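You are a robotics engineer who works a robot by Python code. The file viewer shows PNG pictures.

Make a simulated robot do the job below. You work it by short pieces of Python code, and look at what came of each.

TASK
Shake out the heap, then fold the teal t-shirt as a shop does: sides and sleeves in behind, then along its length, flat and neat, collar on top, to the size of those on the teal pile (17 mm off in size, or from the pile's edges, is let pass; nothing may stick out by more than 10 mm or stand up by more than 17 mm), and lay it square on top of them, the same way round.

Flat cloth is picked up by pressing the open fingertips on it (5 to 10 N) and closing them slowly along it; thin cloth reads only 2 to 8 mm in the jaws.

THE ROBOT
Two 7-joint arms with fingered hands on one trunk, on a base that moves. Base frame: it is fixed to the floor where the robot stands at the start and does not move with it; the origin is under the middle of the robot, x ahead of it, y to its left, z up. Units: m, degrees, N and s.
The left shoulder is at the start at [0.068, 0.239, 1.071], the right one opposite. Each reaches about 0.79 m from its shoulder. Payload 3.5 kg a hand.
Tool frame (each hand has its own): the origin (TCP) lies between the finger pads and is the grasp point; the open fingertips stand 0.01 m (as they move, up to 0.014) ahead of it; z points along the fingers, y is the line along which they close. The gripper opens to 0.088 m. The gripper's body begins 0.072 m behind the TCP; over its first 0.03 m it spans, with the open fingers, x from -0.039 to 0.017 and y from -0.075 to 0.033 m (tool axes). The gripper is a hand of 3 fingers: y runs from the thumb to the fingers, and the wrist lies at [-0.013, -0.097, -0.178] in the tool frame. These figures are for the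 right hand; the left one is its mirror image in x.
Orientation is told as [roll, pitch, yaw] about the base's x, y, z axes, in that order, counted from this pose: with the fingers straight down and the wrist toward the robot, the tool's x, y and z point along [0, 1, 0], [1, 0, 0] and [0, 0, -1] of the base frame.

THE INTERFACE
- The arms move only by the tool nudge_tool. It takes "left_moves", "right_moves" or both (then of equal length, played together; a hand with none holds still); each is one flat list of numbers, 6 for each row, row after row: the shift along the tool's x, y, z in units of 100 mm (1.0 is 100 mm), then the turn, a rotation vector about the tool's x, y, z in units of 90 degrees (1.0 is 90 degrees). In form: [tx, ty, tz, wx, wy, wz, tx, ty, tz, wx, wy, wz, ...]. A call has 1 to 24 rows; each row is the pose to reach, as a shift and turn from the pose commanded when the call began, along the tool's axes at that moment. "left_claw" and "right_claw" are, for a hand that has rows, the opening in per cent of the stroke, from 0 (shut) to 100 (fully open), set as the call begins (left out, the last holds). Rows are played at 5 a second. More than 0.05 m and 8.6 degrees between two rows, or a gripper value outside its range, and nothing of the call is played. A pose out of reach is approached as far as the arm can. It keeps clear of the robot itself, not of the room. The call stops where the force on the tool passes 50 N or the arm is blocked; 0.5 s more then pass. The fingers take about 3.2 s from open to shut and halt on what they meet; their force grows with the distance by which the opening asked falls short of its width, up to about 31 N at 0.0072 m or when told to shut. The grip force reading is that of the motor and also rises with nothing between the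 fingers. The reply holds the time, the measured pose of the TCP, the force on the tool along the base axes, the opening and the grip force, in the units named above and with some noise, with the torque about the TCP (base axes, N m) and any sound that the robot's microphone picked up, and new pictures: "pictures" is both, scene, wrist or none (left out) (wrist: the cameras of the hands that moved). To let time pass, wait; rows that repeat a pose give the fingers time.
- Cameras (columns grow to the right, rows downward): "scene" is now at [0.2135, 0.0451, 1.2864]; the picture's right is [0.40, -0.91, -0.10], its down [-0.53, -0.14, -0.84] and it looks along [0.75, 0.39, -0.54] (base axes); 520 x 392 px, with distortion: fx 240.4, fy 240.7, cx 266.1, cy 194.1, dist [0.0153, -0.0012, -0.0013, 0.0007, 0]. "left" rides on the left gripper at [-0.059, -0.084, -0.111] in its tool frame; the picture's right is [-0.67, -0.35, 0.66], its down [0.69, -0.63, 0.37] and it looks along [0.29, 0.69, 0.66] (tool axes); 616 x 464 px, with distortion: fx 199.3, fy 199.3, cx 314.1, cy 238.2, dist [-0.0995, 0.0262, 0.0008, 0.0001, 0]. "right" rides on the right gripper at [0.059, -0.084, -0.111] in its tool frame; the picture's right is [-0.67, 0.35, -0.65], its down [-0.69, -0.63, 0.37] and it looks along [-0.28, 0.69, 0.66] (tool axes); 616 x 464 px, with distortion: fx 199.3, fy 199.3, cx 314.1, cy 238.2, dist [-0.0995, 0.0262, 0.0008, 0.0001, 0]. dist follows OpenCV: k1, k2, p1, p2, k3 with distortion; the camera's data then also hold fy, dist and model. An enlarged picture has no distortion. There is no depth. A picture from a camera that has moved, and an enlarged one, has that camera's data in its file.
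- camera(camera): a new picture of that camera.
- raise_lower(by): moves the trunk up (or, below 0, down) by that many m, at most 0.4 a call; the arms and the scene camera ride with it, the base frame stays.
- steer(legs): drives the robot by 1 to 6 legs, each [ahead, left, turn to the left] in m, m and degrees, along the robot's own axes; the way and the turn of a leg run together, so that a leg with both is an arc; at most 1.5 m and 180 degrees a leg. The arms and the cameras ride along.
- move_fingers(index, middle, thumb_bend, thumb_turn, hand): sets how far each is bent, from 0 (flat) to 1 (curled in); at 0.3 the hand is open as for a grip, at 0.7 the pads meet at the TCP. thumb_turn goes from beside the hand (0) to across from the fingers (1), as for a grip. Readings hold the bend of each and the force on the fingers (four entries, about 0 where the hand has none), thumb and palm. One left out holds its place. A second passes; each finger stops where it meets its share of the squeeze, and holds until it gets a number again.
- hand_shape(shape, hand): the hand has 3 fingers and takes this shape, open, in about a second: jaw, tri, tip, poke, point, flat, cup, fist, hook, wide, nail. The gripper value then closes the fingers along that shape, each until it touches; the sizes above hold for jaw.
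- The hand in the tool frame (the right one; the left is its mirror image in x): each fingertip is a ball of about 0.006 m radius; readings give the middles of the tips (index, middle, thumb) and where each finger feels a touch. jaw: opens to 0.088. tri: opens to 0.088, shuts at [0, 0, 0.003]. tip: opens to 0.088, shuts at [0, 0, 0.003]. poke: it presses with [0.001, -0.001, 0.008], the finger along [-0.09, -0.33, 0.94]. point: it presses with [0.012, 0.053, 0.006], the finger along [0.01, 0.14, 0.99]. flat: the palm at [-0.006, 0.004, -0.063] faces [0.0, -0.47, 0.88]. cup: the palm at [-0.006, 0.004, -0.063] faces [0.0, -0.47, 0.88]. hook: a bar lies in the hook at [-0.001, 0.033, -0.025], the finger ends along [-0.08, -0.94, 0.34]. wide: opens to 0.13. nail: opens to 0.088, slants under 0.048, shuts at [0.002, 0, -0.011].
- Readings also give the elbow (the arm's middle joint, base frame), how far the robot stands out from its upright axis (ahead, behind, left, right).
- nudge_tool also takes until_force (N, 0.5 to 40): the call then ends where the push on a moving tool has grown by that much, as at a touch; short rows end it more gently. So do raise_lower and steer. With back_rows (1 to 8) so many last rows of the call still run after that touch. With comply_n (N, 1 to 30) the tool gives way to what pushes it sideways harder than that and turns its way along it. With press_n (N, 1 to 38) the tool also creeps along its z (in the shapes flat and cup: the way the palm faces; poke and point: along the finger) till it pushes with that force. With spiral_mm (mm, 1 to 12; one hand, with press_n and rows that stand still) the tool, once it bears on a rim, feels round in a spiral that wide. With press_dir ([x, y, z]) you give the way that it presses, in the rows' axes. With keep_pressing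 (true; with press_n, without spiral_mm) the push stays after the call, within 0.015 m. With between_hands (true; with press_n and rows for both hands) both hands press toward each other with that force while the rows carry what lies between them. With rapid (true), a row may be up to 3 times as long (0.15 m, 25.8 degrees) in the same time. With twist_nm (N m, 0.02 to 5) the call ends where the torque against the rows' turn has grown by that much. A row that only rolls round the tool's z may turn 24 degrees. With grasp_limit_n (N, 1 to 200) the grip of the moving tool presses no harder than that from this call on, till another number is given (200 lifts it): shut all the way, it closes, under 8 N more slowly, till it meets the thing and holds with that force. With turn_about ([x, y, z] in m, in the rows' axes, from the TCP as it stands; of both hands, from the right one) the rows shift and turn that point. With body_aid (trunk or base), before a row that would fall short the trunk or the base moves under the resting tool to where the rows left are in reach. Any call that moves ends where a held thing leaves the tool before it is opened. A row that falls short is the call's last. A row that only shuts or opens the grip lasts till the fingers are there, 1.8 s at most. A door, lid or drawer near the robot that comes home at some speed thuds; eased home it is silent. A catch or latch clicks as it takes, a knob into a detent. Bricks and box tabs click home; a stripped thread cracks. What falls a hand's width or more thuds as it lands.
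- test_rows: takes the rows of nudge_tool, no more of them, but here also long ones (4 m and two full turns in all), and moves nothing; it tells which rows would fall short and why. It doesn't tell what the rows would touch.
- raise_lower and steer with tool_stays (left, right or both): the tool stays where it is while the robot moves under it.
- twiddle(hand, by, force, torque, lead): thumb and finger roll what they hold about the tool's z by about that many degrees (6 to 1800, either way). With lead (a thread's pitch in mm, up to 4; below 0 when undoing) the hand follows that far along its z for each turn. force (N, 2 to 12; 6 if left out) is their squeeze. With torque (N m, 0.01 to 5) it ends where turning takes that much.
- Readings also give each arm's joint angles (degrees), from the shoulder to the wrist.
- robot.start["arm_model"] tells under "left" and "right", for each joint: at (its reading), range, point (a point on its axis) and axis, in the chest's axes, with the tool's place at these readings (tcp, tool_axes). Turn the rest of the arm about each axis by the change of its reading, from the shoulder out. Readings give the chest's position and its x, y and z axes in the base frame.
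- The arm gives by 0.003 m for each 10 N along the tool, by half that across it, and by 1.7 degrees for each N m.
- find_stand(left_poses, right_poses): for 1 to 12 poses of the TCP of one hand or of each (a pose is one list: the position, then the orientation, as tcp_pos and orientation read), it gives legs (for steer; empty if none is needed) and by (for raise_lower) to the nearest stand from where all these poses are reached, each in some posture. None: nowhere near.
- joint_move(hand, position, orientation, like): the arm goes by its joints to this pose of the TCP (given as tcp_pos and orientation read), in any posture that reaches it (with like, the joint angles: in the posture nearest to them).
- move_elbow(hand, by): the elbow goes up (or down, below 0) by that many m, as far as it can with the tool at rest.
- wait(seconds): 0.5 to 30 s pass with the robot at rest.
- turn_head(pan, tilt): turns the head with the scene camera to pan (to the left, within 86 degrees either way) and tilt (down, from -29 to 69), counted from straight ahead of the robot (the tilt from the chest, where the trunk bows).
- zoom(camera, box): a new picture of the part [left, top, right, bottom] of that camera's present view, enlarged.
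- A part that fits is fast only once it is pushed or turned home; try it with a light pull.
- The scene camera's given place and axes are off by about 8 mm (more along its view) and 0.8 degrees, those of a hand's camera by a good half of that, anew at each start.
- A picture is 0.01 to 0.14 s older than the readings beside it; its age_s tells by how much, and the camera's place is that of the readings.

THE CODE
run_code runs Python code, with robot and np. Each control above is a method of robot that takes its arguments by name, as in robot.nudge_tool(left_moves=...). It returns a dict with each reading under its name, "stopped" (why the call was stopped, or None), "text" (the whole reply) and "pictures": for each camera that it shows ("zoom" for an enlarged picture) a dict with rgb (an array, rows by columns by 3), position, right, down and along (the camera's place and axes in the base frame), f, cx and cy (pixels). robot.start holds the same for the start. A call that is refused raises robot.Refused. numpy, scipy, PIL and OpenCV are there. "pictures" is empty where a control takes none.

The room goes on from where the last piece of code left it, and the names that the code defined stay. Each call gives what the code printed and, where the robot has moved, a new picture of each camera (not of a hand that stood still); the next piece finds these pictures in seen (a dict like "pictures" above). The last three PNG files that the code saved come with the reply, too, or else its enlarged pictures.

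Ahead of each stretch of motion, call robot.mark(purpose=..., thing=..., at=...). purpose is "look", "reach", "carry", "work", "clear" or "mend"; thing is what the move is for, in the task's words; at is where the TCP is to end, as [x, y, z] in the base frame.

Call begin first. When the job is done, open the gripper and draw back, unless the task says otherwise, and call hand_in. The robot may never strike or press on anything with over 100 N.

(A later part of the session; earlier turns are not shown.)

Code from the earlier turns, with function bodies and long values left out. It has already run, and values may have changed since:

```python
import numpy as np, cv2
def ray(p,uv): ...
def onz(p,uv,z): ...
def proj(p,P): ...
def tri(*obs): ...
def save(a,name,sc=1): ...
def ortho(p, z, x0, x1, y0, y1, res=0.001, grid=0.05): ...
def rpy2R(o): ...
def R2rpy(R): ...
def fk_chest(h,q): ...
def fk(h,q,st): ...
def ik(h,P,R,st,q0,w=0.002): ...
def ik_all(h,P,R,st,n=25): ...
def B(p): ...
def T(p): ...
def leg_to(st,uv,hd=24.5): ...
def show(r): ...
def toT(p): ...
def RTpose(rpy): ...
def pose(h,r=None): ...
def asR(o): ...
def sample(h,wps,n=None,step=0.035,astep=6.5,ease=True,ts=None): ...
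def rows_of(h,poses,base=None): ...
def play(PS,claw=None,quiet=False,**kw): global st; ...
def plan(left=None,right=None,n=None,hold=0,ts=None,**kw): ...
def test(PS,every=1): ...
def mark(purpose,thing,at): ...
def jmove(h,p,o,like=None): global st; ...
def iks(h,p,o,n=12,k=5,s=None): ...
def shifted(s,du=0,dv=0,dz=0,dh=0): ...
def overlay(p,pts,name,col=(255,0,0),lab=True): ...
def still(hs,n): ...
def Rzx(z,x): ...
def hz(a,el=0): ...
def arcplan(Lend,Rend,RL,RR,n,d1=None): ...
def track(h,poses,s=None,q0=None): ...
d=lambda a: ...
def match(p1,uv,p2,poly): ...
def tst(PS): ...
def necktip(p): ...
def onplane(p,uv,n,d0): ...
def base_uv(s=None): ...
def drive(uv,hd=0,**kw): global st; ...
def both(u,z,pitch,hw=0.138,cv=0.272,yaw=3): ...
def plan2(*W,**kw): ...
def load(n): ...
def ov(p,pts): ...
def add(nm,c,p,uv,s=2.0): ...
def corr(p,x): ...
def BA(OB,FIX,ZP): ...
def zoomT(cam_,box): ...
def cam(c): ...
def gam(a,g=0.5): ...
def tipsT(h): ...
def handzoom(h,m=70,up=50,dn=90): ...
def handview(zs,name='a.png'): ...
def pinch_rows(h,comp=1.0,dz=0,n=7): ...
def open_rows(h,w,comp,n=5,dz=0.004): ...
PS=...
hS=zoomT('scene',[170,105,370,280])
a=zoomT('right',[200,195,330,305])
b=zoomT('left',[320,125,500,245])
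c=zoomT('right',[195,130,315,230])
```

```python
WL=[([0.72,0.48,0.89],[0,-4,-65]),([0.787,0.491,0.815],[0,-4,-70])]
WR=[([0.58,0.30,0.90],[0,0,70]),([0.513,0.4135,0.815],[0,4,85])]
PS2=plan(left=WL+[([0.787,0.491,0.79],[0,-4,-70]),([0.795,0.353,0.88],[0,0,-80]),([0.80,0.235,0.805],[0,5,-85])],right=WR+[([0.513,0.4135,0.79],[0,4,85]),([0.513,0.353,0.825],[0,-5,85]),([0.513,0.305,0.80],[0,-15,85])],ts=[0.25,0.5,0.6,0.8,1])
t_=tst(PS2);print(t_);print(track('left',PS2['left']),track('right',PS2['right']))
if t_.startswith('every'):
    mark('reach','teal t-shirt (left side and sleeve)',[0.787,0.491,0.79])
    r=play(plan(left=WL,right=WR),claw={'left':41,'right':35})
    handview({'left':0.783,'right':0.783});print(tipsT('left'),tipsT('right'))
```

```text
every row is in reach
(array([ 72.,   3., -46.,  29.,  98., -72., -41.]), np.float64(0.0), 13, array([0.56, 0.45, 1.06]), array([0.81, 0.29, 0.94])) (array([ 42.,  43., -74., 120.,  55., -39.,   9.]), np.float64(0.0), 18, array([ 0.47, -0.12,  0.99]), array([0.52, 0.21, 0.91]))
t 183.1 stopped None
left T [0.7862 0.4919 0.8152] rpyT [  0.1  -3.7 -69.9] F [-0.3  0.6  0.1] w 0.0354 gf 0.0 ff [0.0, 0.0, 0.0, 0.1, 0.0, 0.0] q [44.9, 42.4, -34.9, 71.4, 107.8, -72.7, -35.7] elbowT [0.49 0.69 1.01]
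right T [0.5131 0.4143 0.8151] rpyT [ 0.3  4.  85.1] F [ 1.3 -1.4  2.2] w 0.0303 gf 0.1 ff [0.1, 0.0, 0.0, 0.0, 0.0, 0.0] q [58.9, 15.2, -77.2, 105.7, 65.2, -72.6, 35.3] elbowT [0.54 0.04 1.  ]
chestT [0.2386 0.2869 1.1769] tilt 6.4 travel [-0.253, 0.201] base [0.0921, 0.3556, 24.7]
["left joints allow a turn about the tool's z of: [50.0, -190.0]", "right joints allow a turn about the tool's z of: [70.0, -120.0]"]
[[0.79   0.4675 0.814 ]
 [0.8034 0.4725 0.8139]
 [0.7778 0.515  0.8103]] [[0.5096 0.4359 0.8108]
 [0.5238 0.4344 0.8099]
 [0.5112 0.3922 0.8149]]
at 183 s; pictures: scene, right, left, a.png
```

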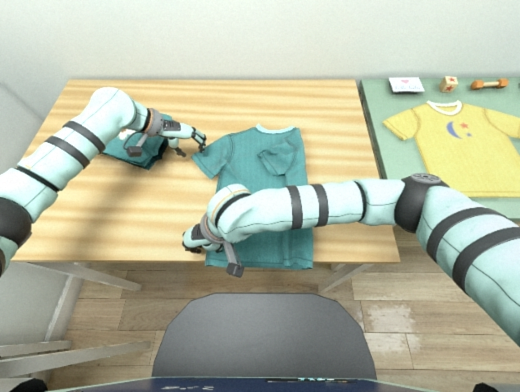

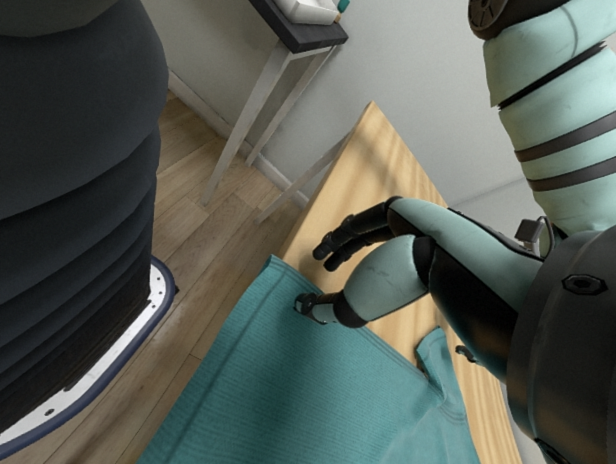

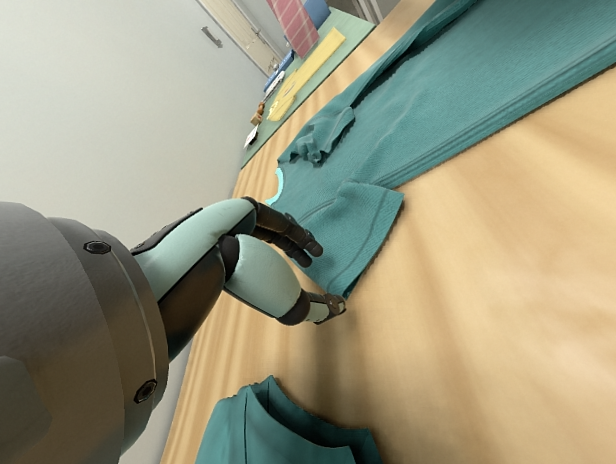

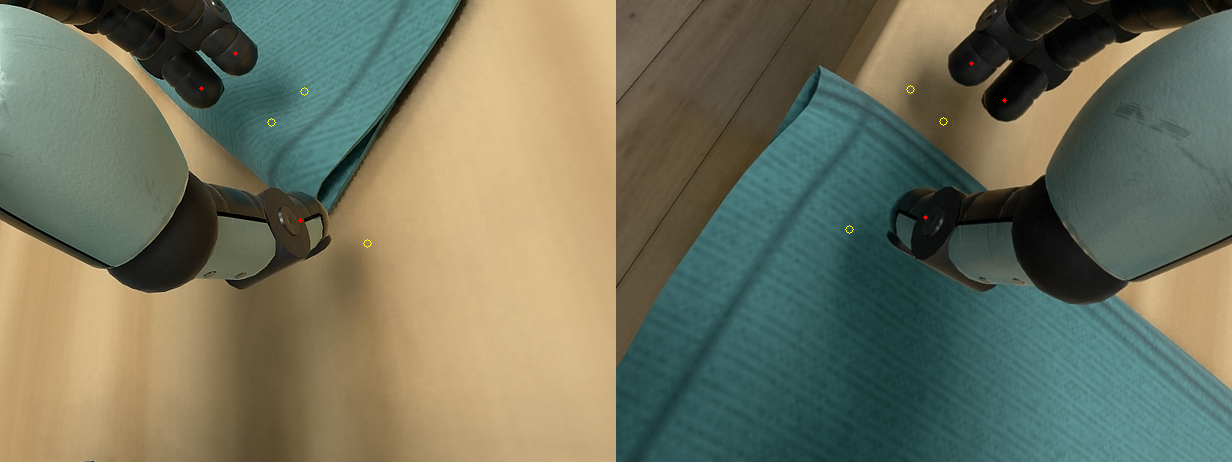

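```python
r=play(plan(left=[([0.789,0.490,0.790],[0,-4,-70])],right=[([0.513,0.413,0.790],[0,4,85])],n=6,hold=1))
r=play({'left':pinch_rows('left',-1.0,0,n=9),'right':pinch_rows('right',1.0,0,n=9)},claw={'left':0,'right':0})
handview({'left':0.783,'right':0.783});print(tipsT('left'),tipsT('right'))
```

```text
t 185.0 stopped None
left T [0.7899 0.4895 0.7924] rpyT [ -0.1  -4.2 -69.9] F [-1.2  2.4  3.6] w 0.0371 gf 0.1 ff [0.0, 0.1, 0.0, 0.1, 3.8, 0.1] q [44.7, 39.3, -34.7, 66.0, 107.4, -71.5, -40.4] elbowT [0.49 0.67 1.01]
right T [0.5129 0.4126 0.7914] rpyT [-0.1  3.9 85. ] F [ 2.3 -0.1  6. ] w 0.0304 gf 0.1 ff [2.1, 0.0, 0.1, 0.1, 0.0, 0.0] q [56.4, 14.9, -78.6, 103.1, 61.9, -69.5, 32.6] elbowT [0.53 0.04 0.99]
chestT [0.2378 0.2867 1.177 ] tilt 6.4 travel [-0.253, 0.201] base [0.0921, 0.3556, 24.7]
["left joints allow a turn about the tool's z of: [40.0, -190.0]", "right joints allow a turn about the tool's z of: [70.0, -110.0]"]
t 187.3 stopped None
left T [0.7949 0.473  0.7921] rpyT [ -0.1  -4.2 -69.9] F [-1.9 -0.8  4. ] w 0.0 gf 31.4 ff [0.0, 0.0, 0.0, 0.0, 2.7, 0.1] q [46.1, 37.4, -35.5, 64.9, 106.0, -70.7, -39.5] elbowT [0.5  0.66 1.01]
right T [0.5116 0.3983 0.7916] rpyT [-0.1  4.  85. ] F [ 1.5 -0.   6.6] w 0.0 gf 31.2 ff [0.0, 0.0, 0.0, 0.0, 0.0, 0.0] q [55.8, 17.4, -78.7, 105.8, 61.8, -69.6, 32.8] elbowT [0.53 0.03 0.99]
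chestT [0.2378 0.2866 1.1769] tilt 6.4 travel [-0.253, 0.201] base [0.0921, 0.3556, 24.7]
["left joints allow a turn about the tool's z of: [40.0, -180.0]", "right joints allow a turn about the tool's z of: [70.0, -130.0]"]
[[0.791  0.4699 0.7888]
 [0.8036 0.4764 0.7899]
 [0.7935 0.4804 0.7879]] [[0.5067 0.3995 0.7878]
 [0.5211 0.4006 0.7866]
 [0.5113 0.3901 0.7881]]
at 187 s; pictures: scene, right, left, a.png
```

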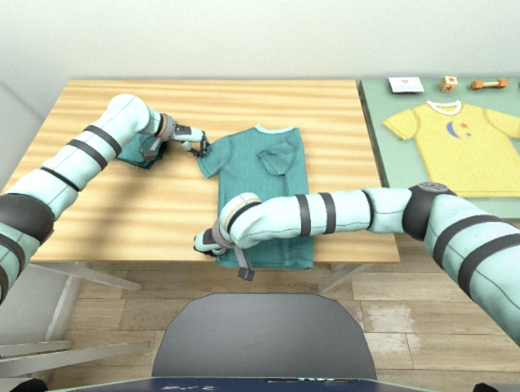

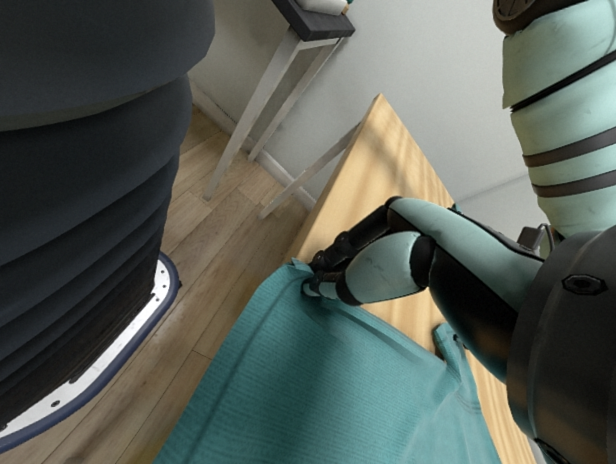

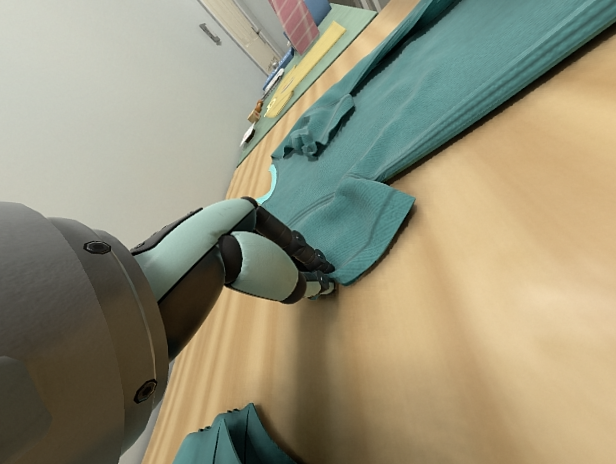

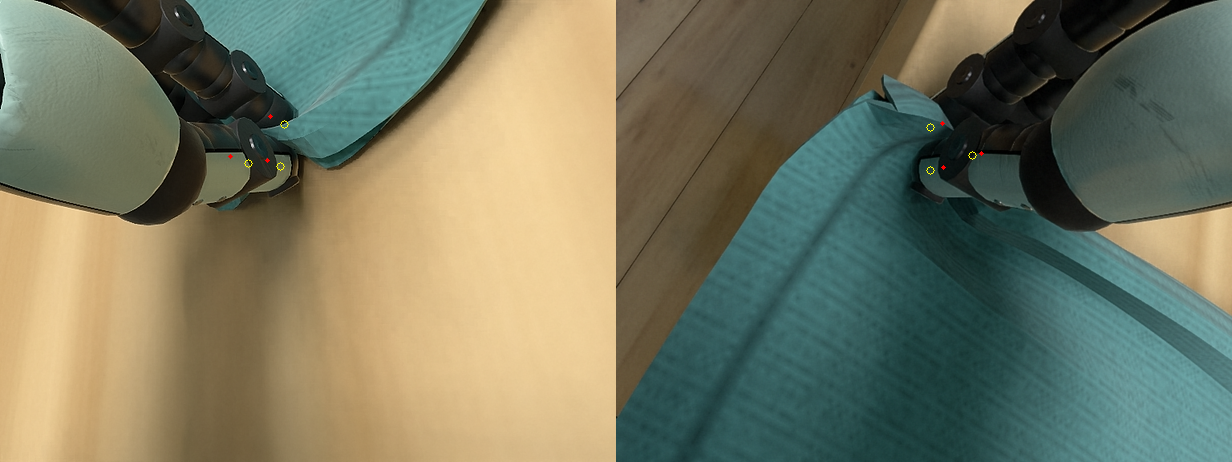

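```python
mark('work','teal t-shirt (fold left side and sleeve in)',[0.80,0.238,0.81])
PS=plan(left=[([0.797,0.452,0.845],[0,-4,-70]),([0.799,0.385,0.887],[0,-4,-72]),([0.80,0.30,0.875],[0,-3,-75]),([0.80,0.252,0.825],[0,-3,-75])],right=[([0.513,0.393,0.809],[0,2,85]),([0.513,0.371,0.823],[0,-3,85]),([0.513,0.338,0.822],[0,-12,85]),([0.513,0.318,0.806],[0,-16,85])],n=20,ts=[0.22,0.48,0.76,1])
t_=tst(PS);print(t_)
if t_.startswith('every'): r=play(PS)
hS=zoomT('scene',[170,105,370,280]);save(ortho(hS,0.79,0.46,0.94,0.03,0.53,res=0.0005,grid=0.02),'a.png')
```

```text
every row is in reach
t 192.0 stopped None
left T [0.8001 0.2511 0.8231] rpyT [  0.3  -3.  -75.3] F [-1.7 -0.1  0.7] w 0.0 gf 31.1 ff [0.1, 0.0, 0.1, 0.1, 0.0, 0.0] q [62.2, 14.7, -46.3, 54.6, 92.7, -65.5, -25.0] elbowT [0.55 0.53 1.03]
right T [0.513  0.317  0.8052] rpyT [ -0.1 -16.2  85. ] F [1.3 2.7 2.2] w 0.0 gf 30.8 ff [0.0, 0.0, 0.0, 0.1, 0.1, 0.0] q [41.1, 41.0, -73.4, 120.5, 54.0, -39.7, 9.7] elbowT [ 0.46 -0.11  0.98]
chestT [0.2384 0.2851 1.1776] tilt 6.4 travel [-0.253, 0.201] base [0.0921, 0.3556, 24.7]
["left joints allow a turn about the tool's z of: [20.0, -130.0]", "right joints allow a turn about the tool's z of: [80.0, -20.0]"]
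at 192 s; pictures: scene, right, left, a.png
```

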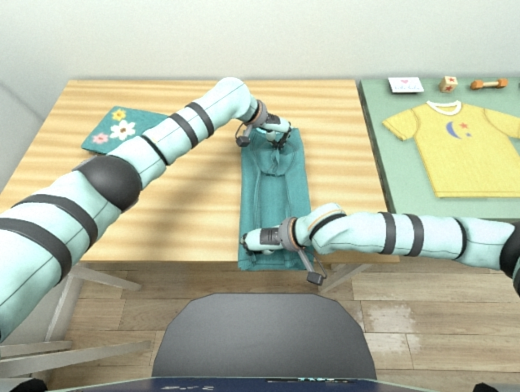

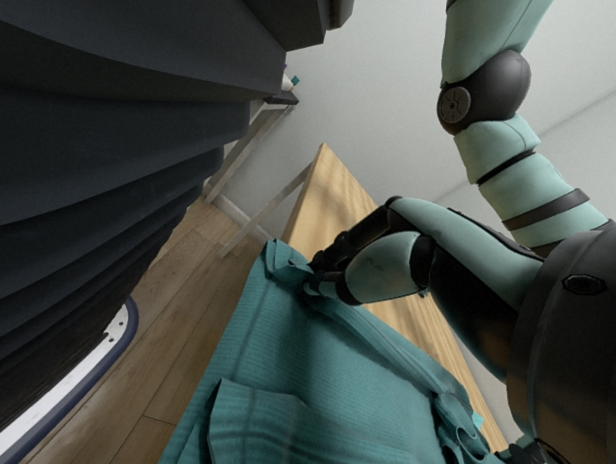

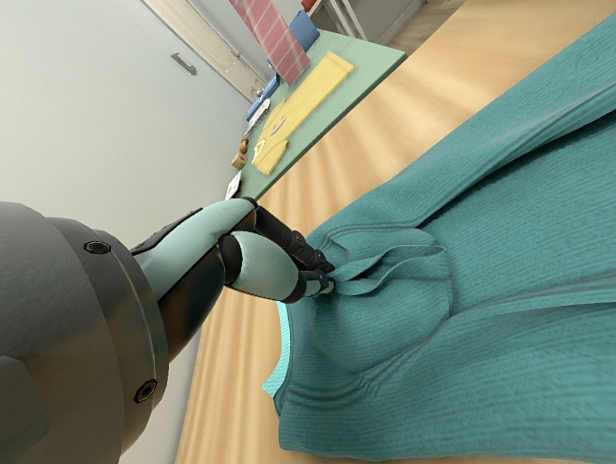

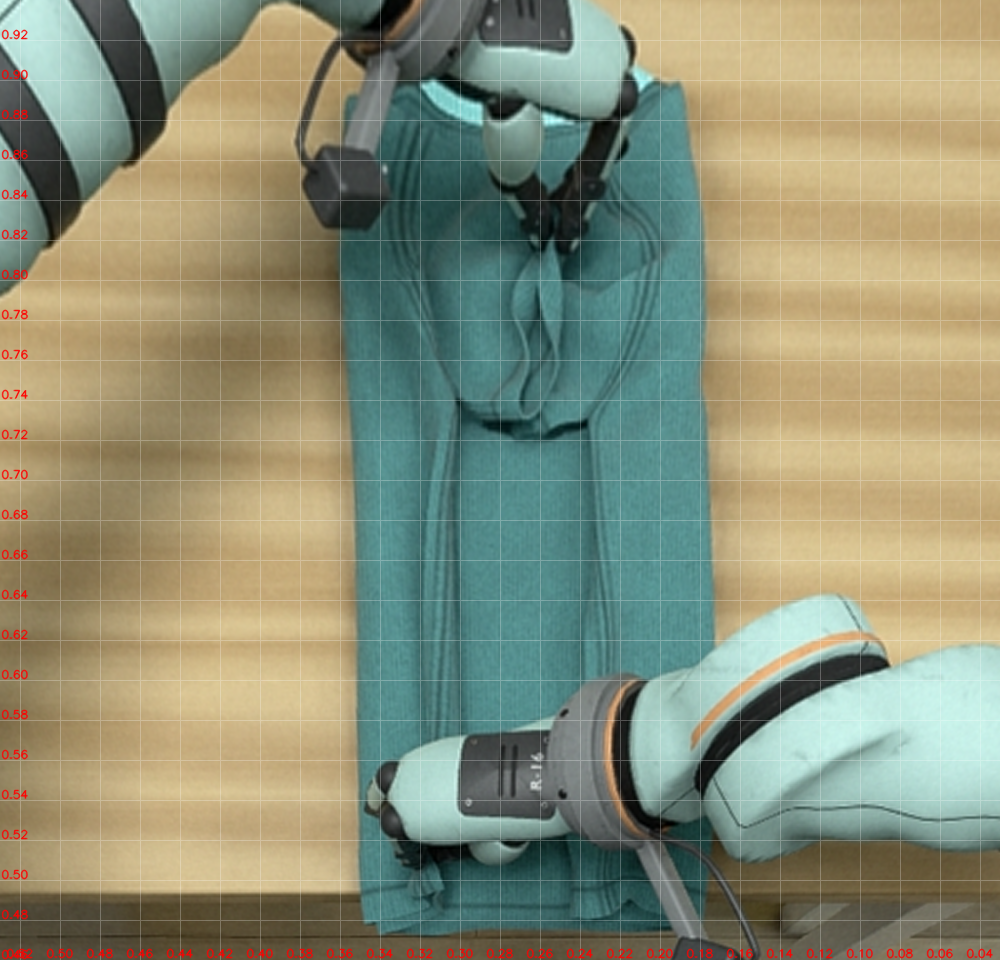

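```python
r=play(plan(left=[([0.80,0.234,0.813],[0,-1,-75])],right=[([0.513,0.316,0.802],[0,-15,85])],n=4),quiet=True)
mark('clear','teal t-shirt',[0.80,0.36,0.93])
r=play({'left':open_rows('left',0.03,-1.4),'right':open_rows('right',0.026,0.6)},claw={'left':35,'right':30},quiet=True)
PS=plan(left=[([0.80,0.215,0.865],[0,-3,-70]),([0.80,0.40,0.93],[0,0,-25])],right=[([0.515,0.297,0.85],[0,-12,80]),([0.70,0.12,0.93],[0,-3,35])],ts=[0.28,1])
t_=tst(PS);print(t_)
r=play(PS)
hS=zoomT('scene',[170,105,370,280]);save(ortho(hS,0.79,0.46,0.94,0.03,0.53,res=0.0005,grid=0.02),'a.png')
```

```text
every row is in reach
t 199.4 stopped None
left T [0.7995 0.3995 0.9305] rpyT [  0.2   0.2 -25. ] F [-1.6  0.3 -1.1] w 0.0307 gf 0.0 ff [0.1, 0.0, 0.0, 0.0, 0.1, 0.1] q [58.4, 42.4, -45.3, 96.6, 71.7, -82.8, 55.1] elbowT [0.53 0.67 1.06]
right T [0.6997 0.1192 0.9294] rpyT [ 0.3 -2.6 35. ] F [-0.4  1.2  1.6] w 0.0286 gf 0.1 ff [0.0, 0.0, 0.1, 0.1, 0.0, 0.1] q [49.1, 65.6, -48.4, 122.0, 72.7, -67.2, 51.2] elbowT [ 0.46 -0.19  1.1 ]
chestT [0.2384 0.285  1.1776] tilt 6.4 travel [-0.253, 0.201] base [0.0921, 0.3556, 24.7]
["left joints allow a turn about the tool's z of: [110.0, -80.0]", "right joints allow a turn about the tool's z of: [70.0, -270.0]"]
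at 199 s; pictures: scene, right, left, a.png
```

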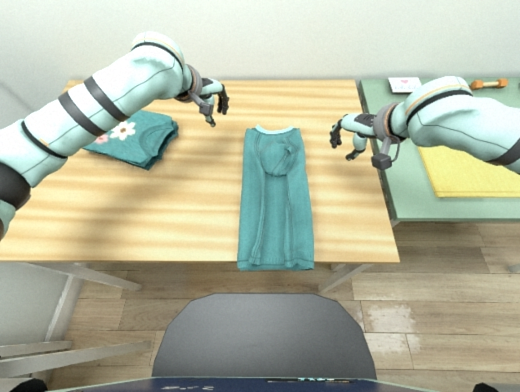

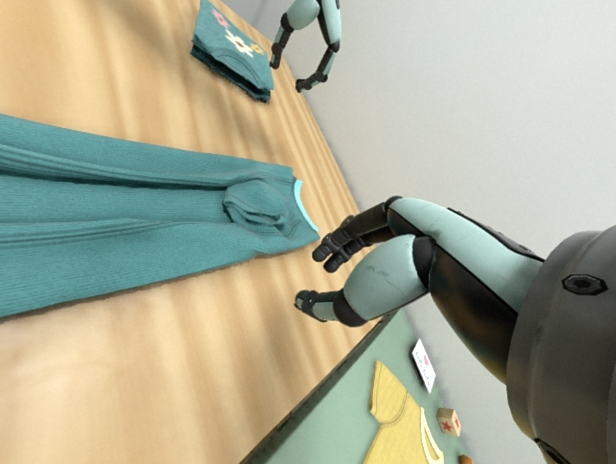

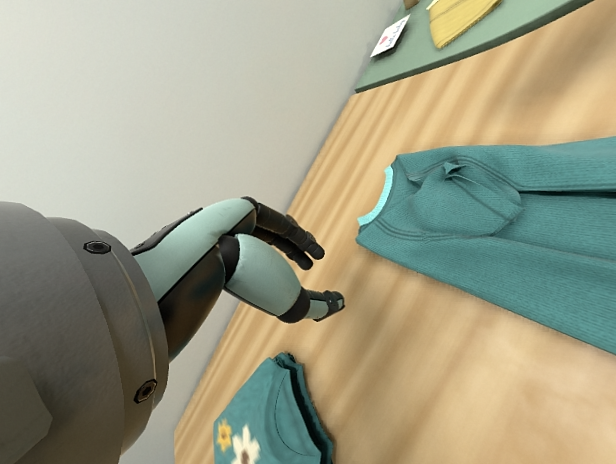

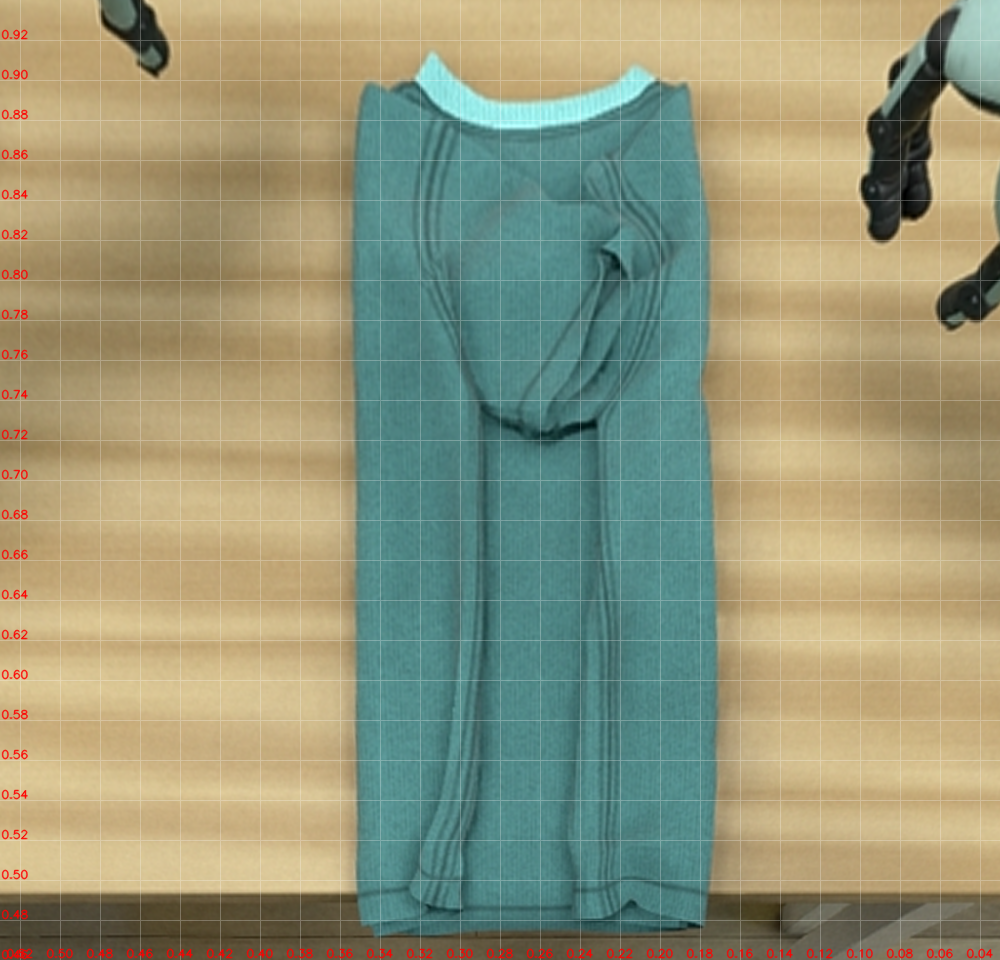

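```python
a=zoomT('right',[200,150,335,270]);save(a['rgb'],'a.png',1.5)
b=zoomT('left',[345,135,545,285]);save(b['rgb'],'b.png',1.5)
c=zoomT('scene',[230,115,320,185]);save(c['rgb'],'c.png',1.75)
```

```text
at 199 s; pictures: a.png, b.png, c.png
```

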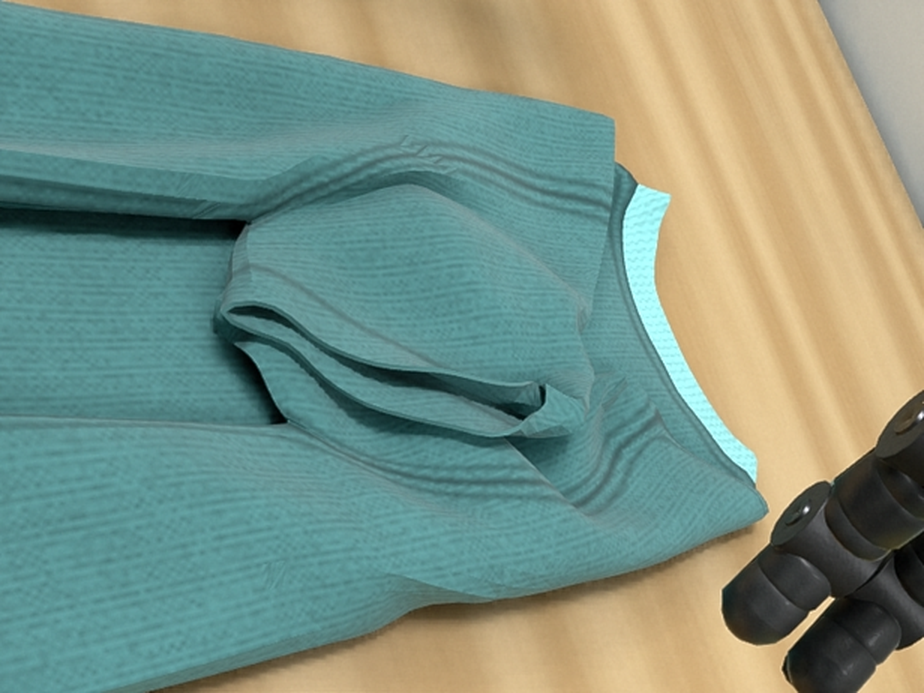

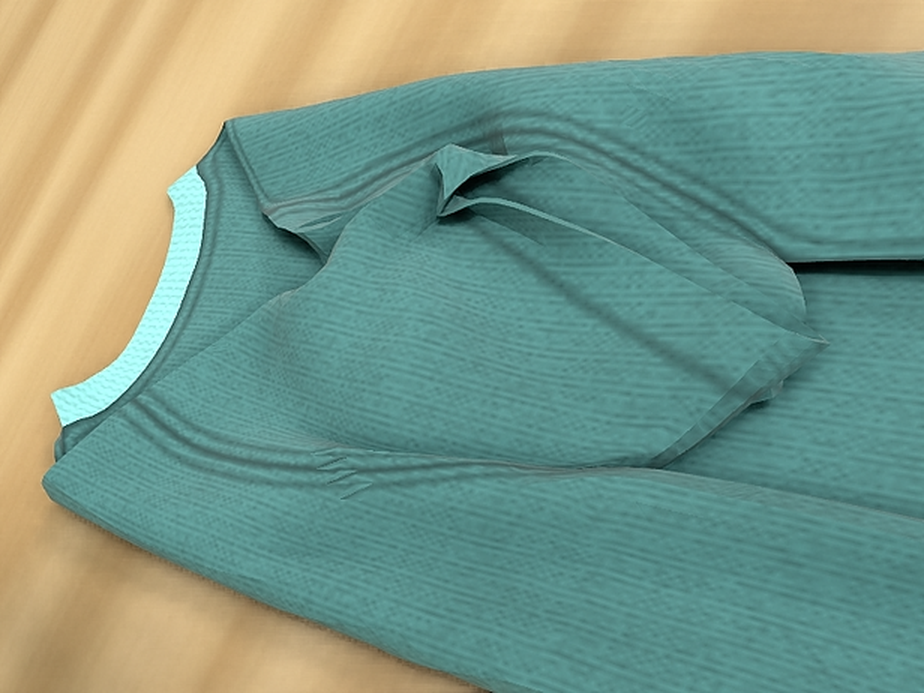

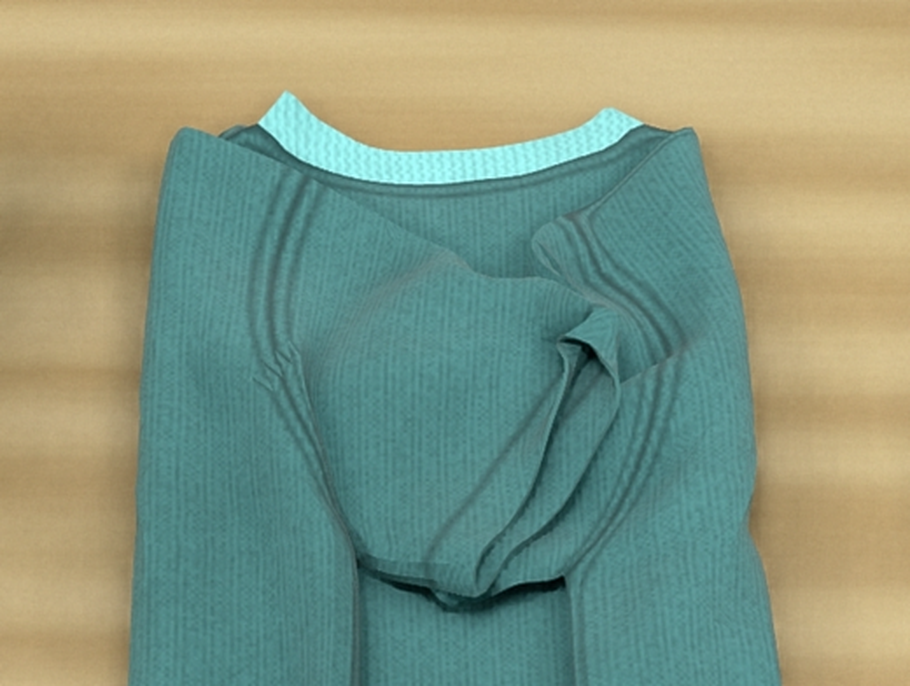

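```python
def t3(pa,pb,pc):
    o=[(p,np.array(uv)/s) for p,uv,s in((a,pa,1.5),(b,pb,1.5),(c,pc,1.75)) if uv is not None];X,e=tri(*o);return X,np.round(e,4)
print('L corner',*t3((613,119),(44,480),(184,128)))
print('R corner',*t3((766,510),(228,121),(691,129)))
print('L neck',*t3((670,195),(52,394),(287,92)))
print('R neck',*t3((756,462),(168,192),(608,108)))
print('L cb',*t3((638,184),(63,426),(259,124)))
print('R cb',*t3((757,486),(196,166),(642,124)))
print('sleeve tip',*t3((580,432),(446,146),(598,309)))
print('sleeve tip2',*t3((545,385),(440,214),(562,341)))
print('sleeve low',*t3((226,312),(828,343),(478,592)))
print('L wrinkle',*t3((420,152),(335,470),(275,375)))
print('L armpit',*t3((250,222),(660,466),(356,556)))
print('R armpit',*t3((288,422),(790,263),(566,578)))
print('R shoulder',*t3((625,380),(263,211),(565,215)))
```

```text
L corner [0.8864 0.3442 0.8015] [0.     0.0004 0.0004]
R corner [0.893  0.1871 0.7933] [0.0007 0.0003 0.0009]
L neck [0.9008 0.3127 0.8021] [0.0004 0.0002 0.0003]
R neck [0.9141 0.2104 0.7807] [0.0006 0.0006 0.0012]
L cb [0.8945 0.3216 0.7949] [0.0005 0.0003 0.0003]
R cb [0.9051 0.2001 0.7834] [0.0006 0.0006 0.0011]
sleeve tip [0.8037 0.2169 0.8134] [0.0033 0.0023 0.0047]
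sleeve tip2 [0.7995 0.2316 0.8074] [0.0006 0.0008 0.0004]
sleeve low [0.7159 0.2564 0.8032] [0.0004 0.0004 0.0007]
L wrinkle [0.7924 0.3134 0.8027] [0.0014 0.0025 0.0012]
L armpit [0.7333 0.2888 0.7956] [0.0009 0.0007 0.001 ]
R armpit [0.7282 0.2315 0.7921] [0.0001 0.0002 0.0003]
R shoulder [0.8476 0.2329 0.8036] [0.0081 0.0053 0.0047]
at 199 s; pictures: none, as the robot has not moved
```

```python
WL=[([0.87,0.355,0.87],[0,4,-15]),([0.882,0.332,0.828],[0,6,-12])]
WR=[([0.85,0.17,0.875],[0,4,18]),([0.889,0.197,0.828],[0,6,12])]
PS=plan(left=WL,right=WR,ts=[0.65,1]);t_=tst(PS);print(t_)
print(tst(plan(left=WL+[([0.882,0.332,0.79],[0,6,-12])],right=WR+[([0.889,0.197,0.79],[0,6,12])])))
if t_.startswith('every'):
    mark('reach','teal t-shirt (shoulders)',[0.882,0.332,0.79])
    r=play(PS,claw={'left':42,'right':42})
    handview({'left':0.783,'right':0.783});print(tipsT('left'),tipsT('right'))
```

```text
every row is in reach
every row is in reach
t 201.8 stopped None
left T [0.8837 0.3314 0.8281] rpyT [ -0.1   5.9 -12. ] F [0.4 0.2 0.1] w 0.0356 gf 0.1 ff [0.0, 0.0, 0.0, 0.0, 0.0, 0.1] q [68.9, 14.9, -50.9, 46.4, 59.4, -67.7, 49.9] elbowT [0.57 0.52 1.06]
right T [0.8903 0.1964 0.8287] rpyT [ 0.   5.6 11.8] F [1.4 0.2 2.4] w 0.0372 gf 0.1 ff [0.0, 0.1, 0.1, 0.0, 0.1, 0.0] q [68.9, 22.7, -56.9, 50.6, 65.5, -64.5, 49.0] elbowT [0.57 0.02 1.07]
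chestT [0.2394 0.2852 1.1776] tilt 6.4 travel [-0.253, 0.201] base [0.0921, 0.3556, 24.7]
["left joints allow a turn about the tool's z of: [30.0, -40.0]", "right joints allow a turn about the tool's z of: [50.0, -30.0]"]
[[0.905  0.3216 0.8222]
 [0.9086 0.336  0.8222]
 [0.859  0.3362 0.8277]] [[0.9135 0.2061 0.8232]
 [0.9165 0.1921 0.823 ]
 [0.8659 0.1918 0.8292]]
at 202 s; pictures: scene, right, left, a.png
```

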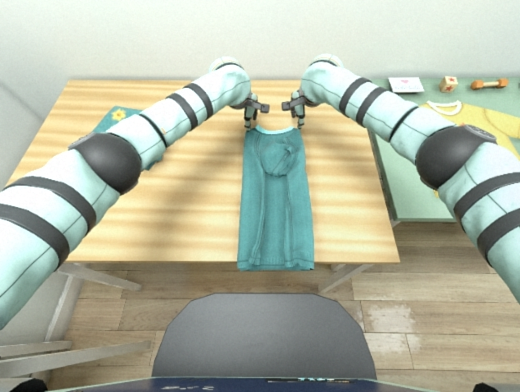

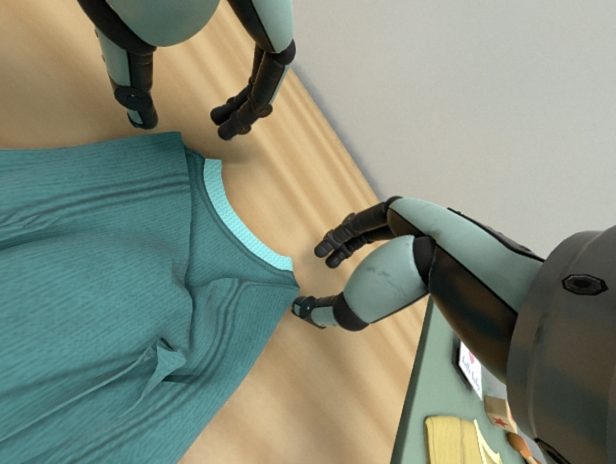

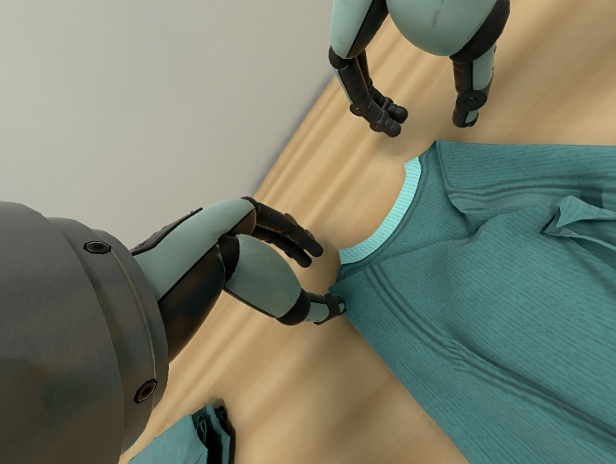

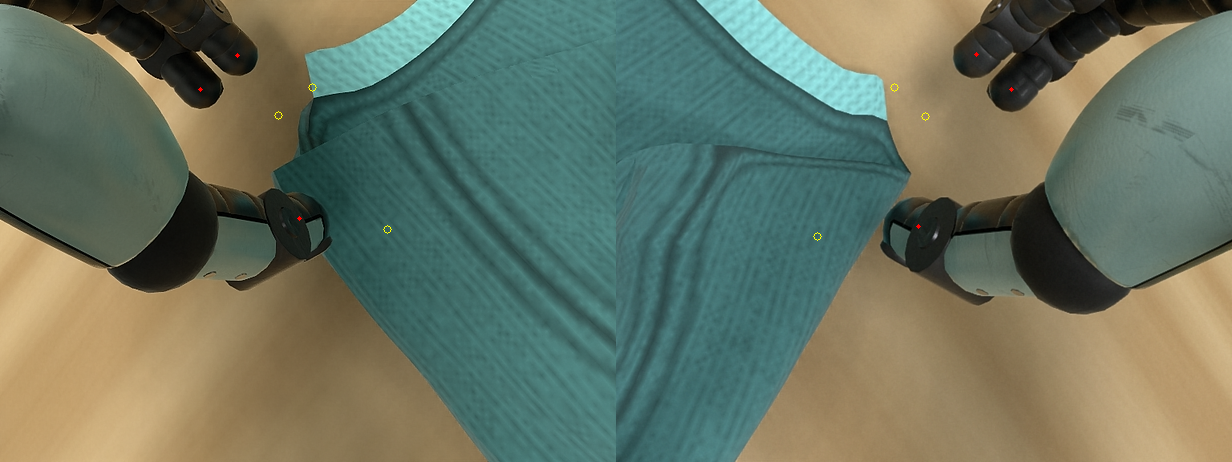

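```python
r=play(plan(left=[([0.885,0.334,0.7915],[0,6,-12])],right=[([0.8925,0.198,0.7915],[0,6,12])],n=7,hold=1),claw={'right':49})
handview({'left':0.783,'right':0.783},'b.png');print(tipsT('left'),tipsT('right'))
r=play({'left':pinch_rows('left',1.0,0,n=10),'right':pinch_rows('right',1.0,0,n=10)},claw={'left':0,'right':0})
handview({'left':0.783,'right':0.783});print(tipsT('left'),tipsT('right'))
```

```text
t 203.6 stopped None
left T [0.8849 0.3343 0.7931] rpyT [ -0.1   5.8 -12. ] F [-0.9 -1.   3.5] w 0.036 gf 0.0 ff [3.1, 0.1, 0.0, 0.0, 0.0, 0.1] q [68.4, 11.3, -51.7, 37.2, 57.4, -59.5, 44.2] elbowT [0.56 0.5  1.05]
right T [0.8928 0.198  0.7925] rpyT [ 0.1  6.  11.8] F [ 1.1 -0.5  5.3] w 0.0429 gf 0.1 ff [2.6, 0.1, 0.0, 0.1, 0.0, 0.0] q [68.5, 17.3, -57.2, 39.4, 64.3, -57.2, 42.0] elbowT [0.57 0.04 1.06]
chestT [0.2382 0.2852 1.1777] tilt 6.3 travel [-0.253, 0.201] base [0.0921, 0.3556, 24.7]
["left joints allow a turn about the tool's z of: [20.0, -30.0]", "right joints allow a turn about the tool's z of: [30.0, -20.0]"]
[[0.9074 0.3242 0.7879]
 [0.9099 0.3389 0.7873]
 [0.8602 0.3392 0.7926]] [[0.918  0.2083 0.787 ]
 [0.9215 0.195  0.7871]
 [0.8646 0.1923 0.7932]]
t 206.1 stopped None
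left T [0.8673 0.3375 0.7935] rpyT [ -0.1   5.8 -11.9] F [-0.7 -1.1  4.4] w 0.0 gf 30.8 ff [0.0, 0.1, 0.0, 0.0, 0.0, 0.1] q [64.5, 15.3, -52.0, 48.6, 55.7, -64.8, 51.0] elbowT [0.56 0.53 1.04]
right T [0.8722 0.1945 0.7929] rpyT [ 0.   6.1 11.8] F [1.4 0.4 5.3] w 0.0 gf 30.7 ff [0.0, 0.0, 0.0, 0.0, 0.0, 0.1] q [65.0, 22.3, -57.8, 51.7, 61.9, -61.8, 50.0] elbowT [0.56 0.01 1.05]
chestT [0.2379 0.2854 1.1776] tilt 6.3 travel [-0.253, 0.201] base [0.0921, 0.3556, 24.7]
["left joints allow a turn about the tool's z of: [30.0, -40.0]", "right joints allow a turn about the tool's z of: [50.0, -40.0]"]
[[0.8707 0.332  0.7885]
 [0.8711 0.3457 0.7902]
 [0.8598 0.3383 0.7911]] [[0.8736 0.1993 0.7886]
 [0.876  0.1851 0.789 ]
 [0.8623 0.193  0.7914]]
at 206 s; pictures: scene, right, left, b.png, a.png
```

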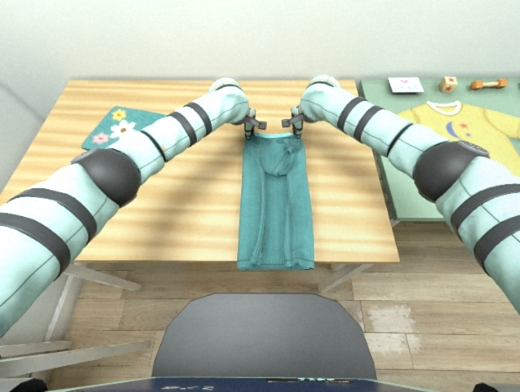

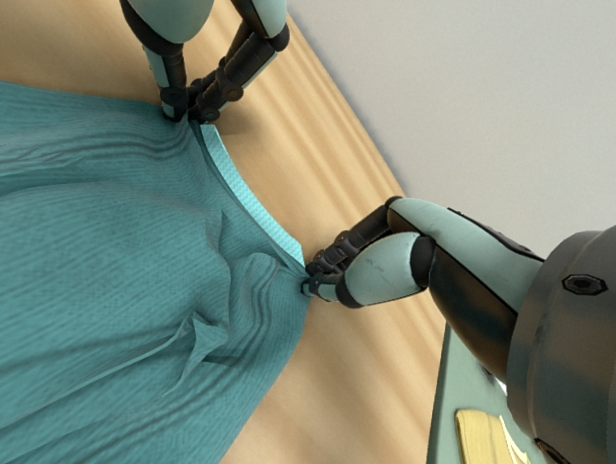

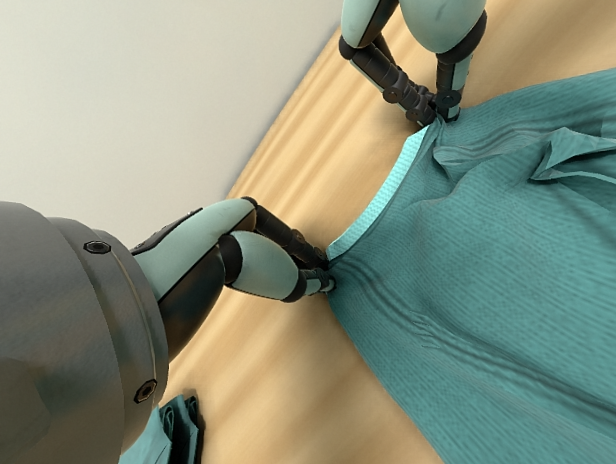

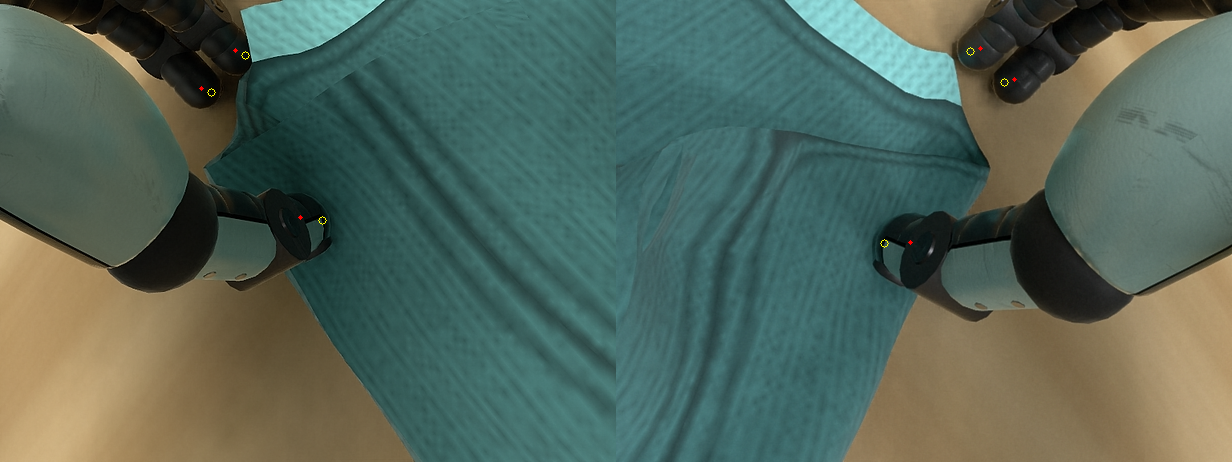

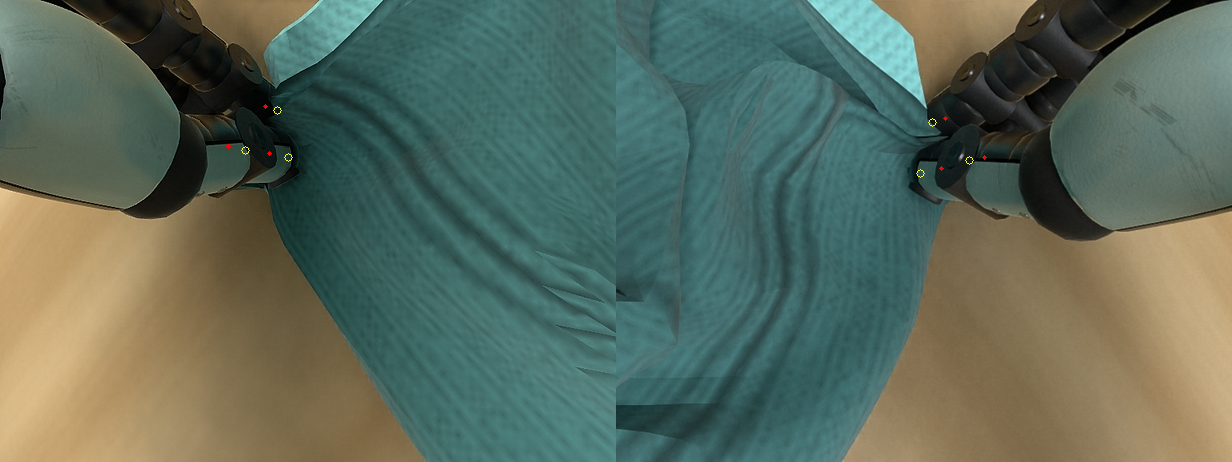

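```python
mark('work','teal t-shirt (fold along its length)',[0.505,0.3375,0.812])
def lf(u,z,pitch,du=0,yaw=12): return ([u+du,0.3378,z],[0,pitch,-yaw]),([u-du,0.1942,z],[0,pitch,yaw])
PS=plan2(lf(0.857,0.825,4,-0.002),lf(0.80,0.858,-3,0),lf(0.72,0.868,-12,0.002,14),step=0.018);t_=tst(PS);print(t_,len(PS['left']))
if t_.startswith('every'): r=play(PS)
hS=zoomT('scene',[200,105,350,280]);save(hS['rgb'],'a.png',1.8)
```

```text
every row is in reach 13
t 209.5 stopped None
left T [0.7221 0.3383 0.8676] rpyT [ -0.2 -12.  -13.8] F [-1.1  1.8 -1.2] w 0.0 gf 30.7 ff [0.0, 0.0, 0.0, 0.1, 0.1, 0.0] q [44.8, 34.4, -54.4, 113.3, 36.3, -89.2, 86.8] elbowT [0.49 0.65 0.99]
right T [0.7178 0.1928 0.867 ] rpyT [ -0.1 -11.8  14.1] F [2.  2.  1.5] w 0.0 gf 30.6 ff [0.0, 0.1, 0.1, 0.0, 0.0, 0.0] q [44.9, 43.9, -56.5, 117.6, 37.5, -84.1, 88.1] elbowT [ 0.48 -0.12  1.01]
chestT [0.2378 0.2853 1.1772] tilt 6.3 travel [-0.253, 0.201] base [0.0921, 0.3556, 24.7]
["left joints allow a turn about the tool's z of: [300.0, -70.0]", "right joints allow a turn about the tool's z of: [90.0, -50.0]"]
at 210 s; pictures: scene, right, left, a.png
```

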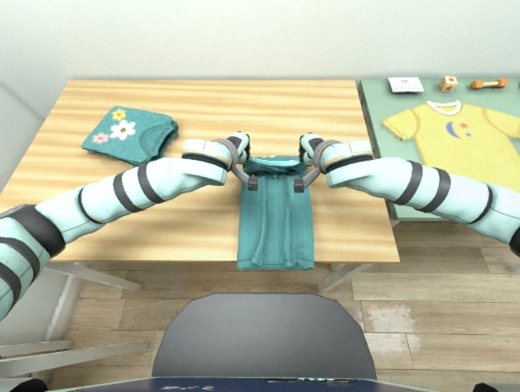

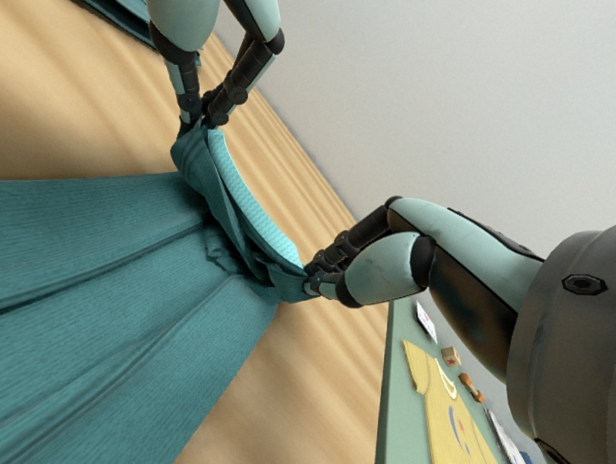

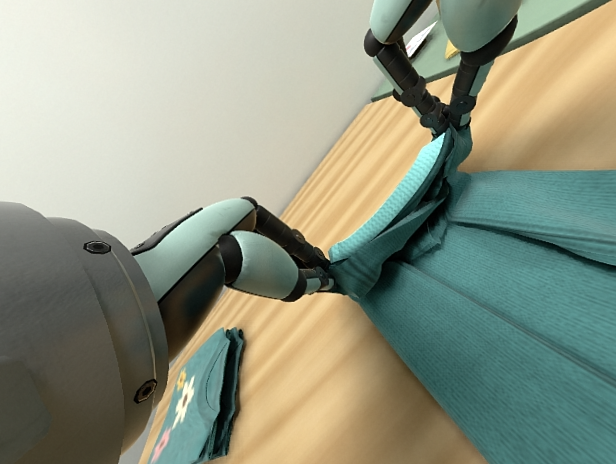

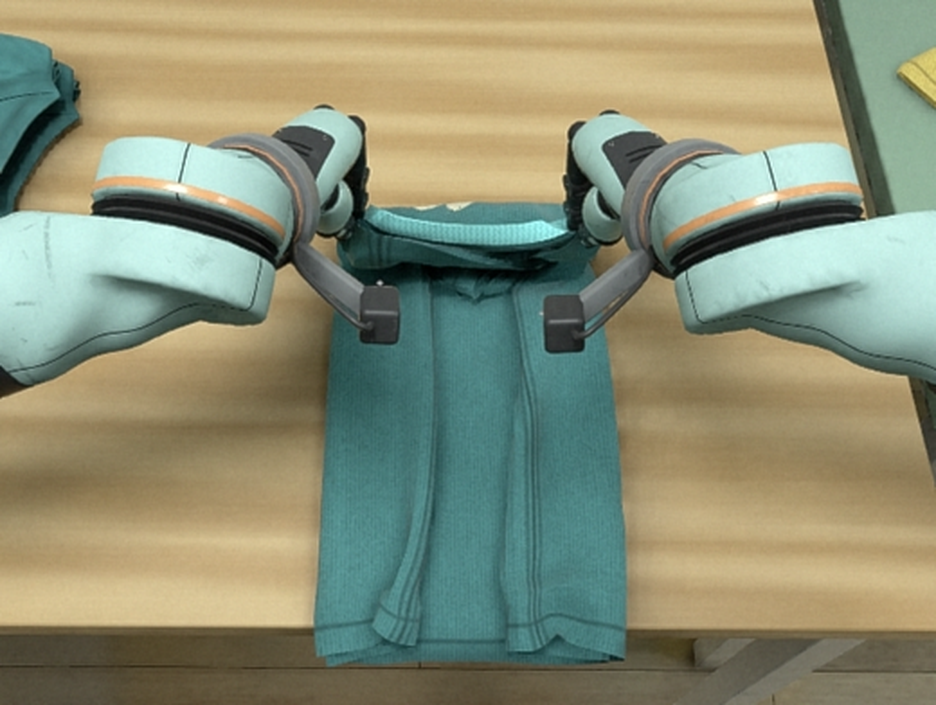

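```python
uv,hd=base_uv()
drive((uv[0]-0.18,uv[1]),hd)
hS=zoomT('scene',[200,120,350,250]);save(hS['rgb'],'a.png',1.8)
```

```text
t 211.5 stopped None
left T [0.542  0.339  0.8684] rpyT [ -0.1 -12.  -13.8] F [ 0.1  1.  -1.1] w 0.0 gf 31.2 ff [0.0, 0.0, 0.0, 0.0, 0.0, 0.0] q [44.8, 34.4, -54.4, 113.4, 36.4, -89.2, 86.8] elbowT [0.31 0.65 0.99]
right T [0.5375 0.1932 0.8679] rpyT [ -0.1 -12.   14.1] F [3.1 0.9 2. ] w 0.0 gf 30.6 ff [0.0, 0.0, 0.1, 0.0, 0.0, 0.0] q [44.8, 44.0, -56.4, 117.8, 37.3, -84.1, 88.1] elbowT [ 0.3  -0.12  1.01]
chestT [0.0575 0.2859 1.1773] tilt 6.3 travel [-0.253, 0.201] base [-0.0694, 0.2814, 24.3]
(array([0.0535, 0.2848]), -0.1999999999999993)
at 212 s; pictures: scene, right, left, a.png
```

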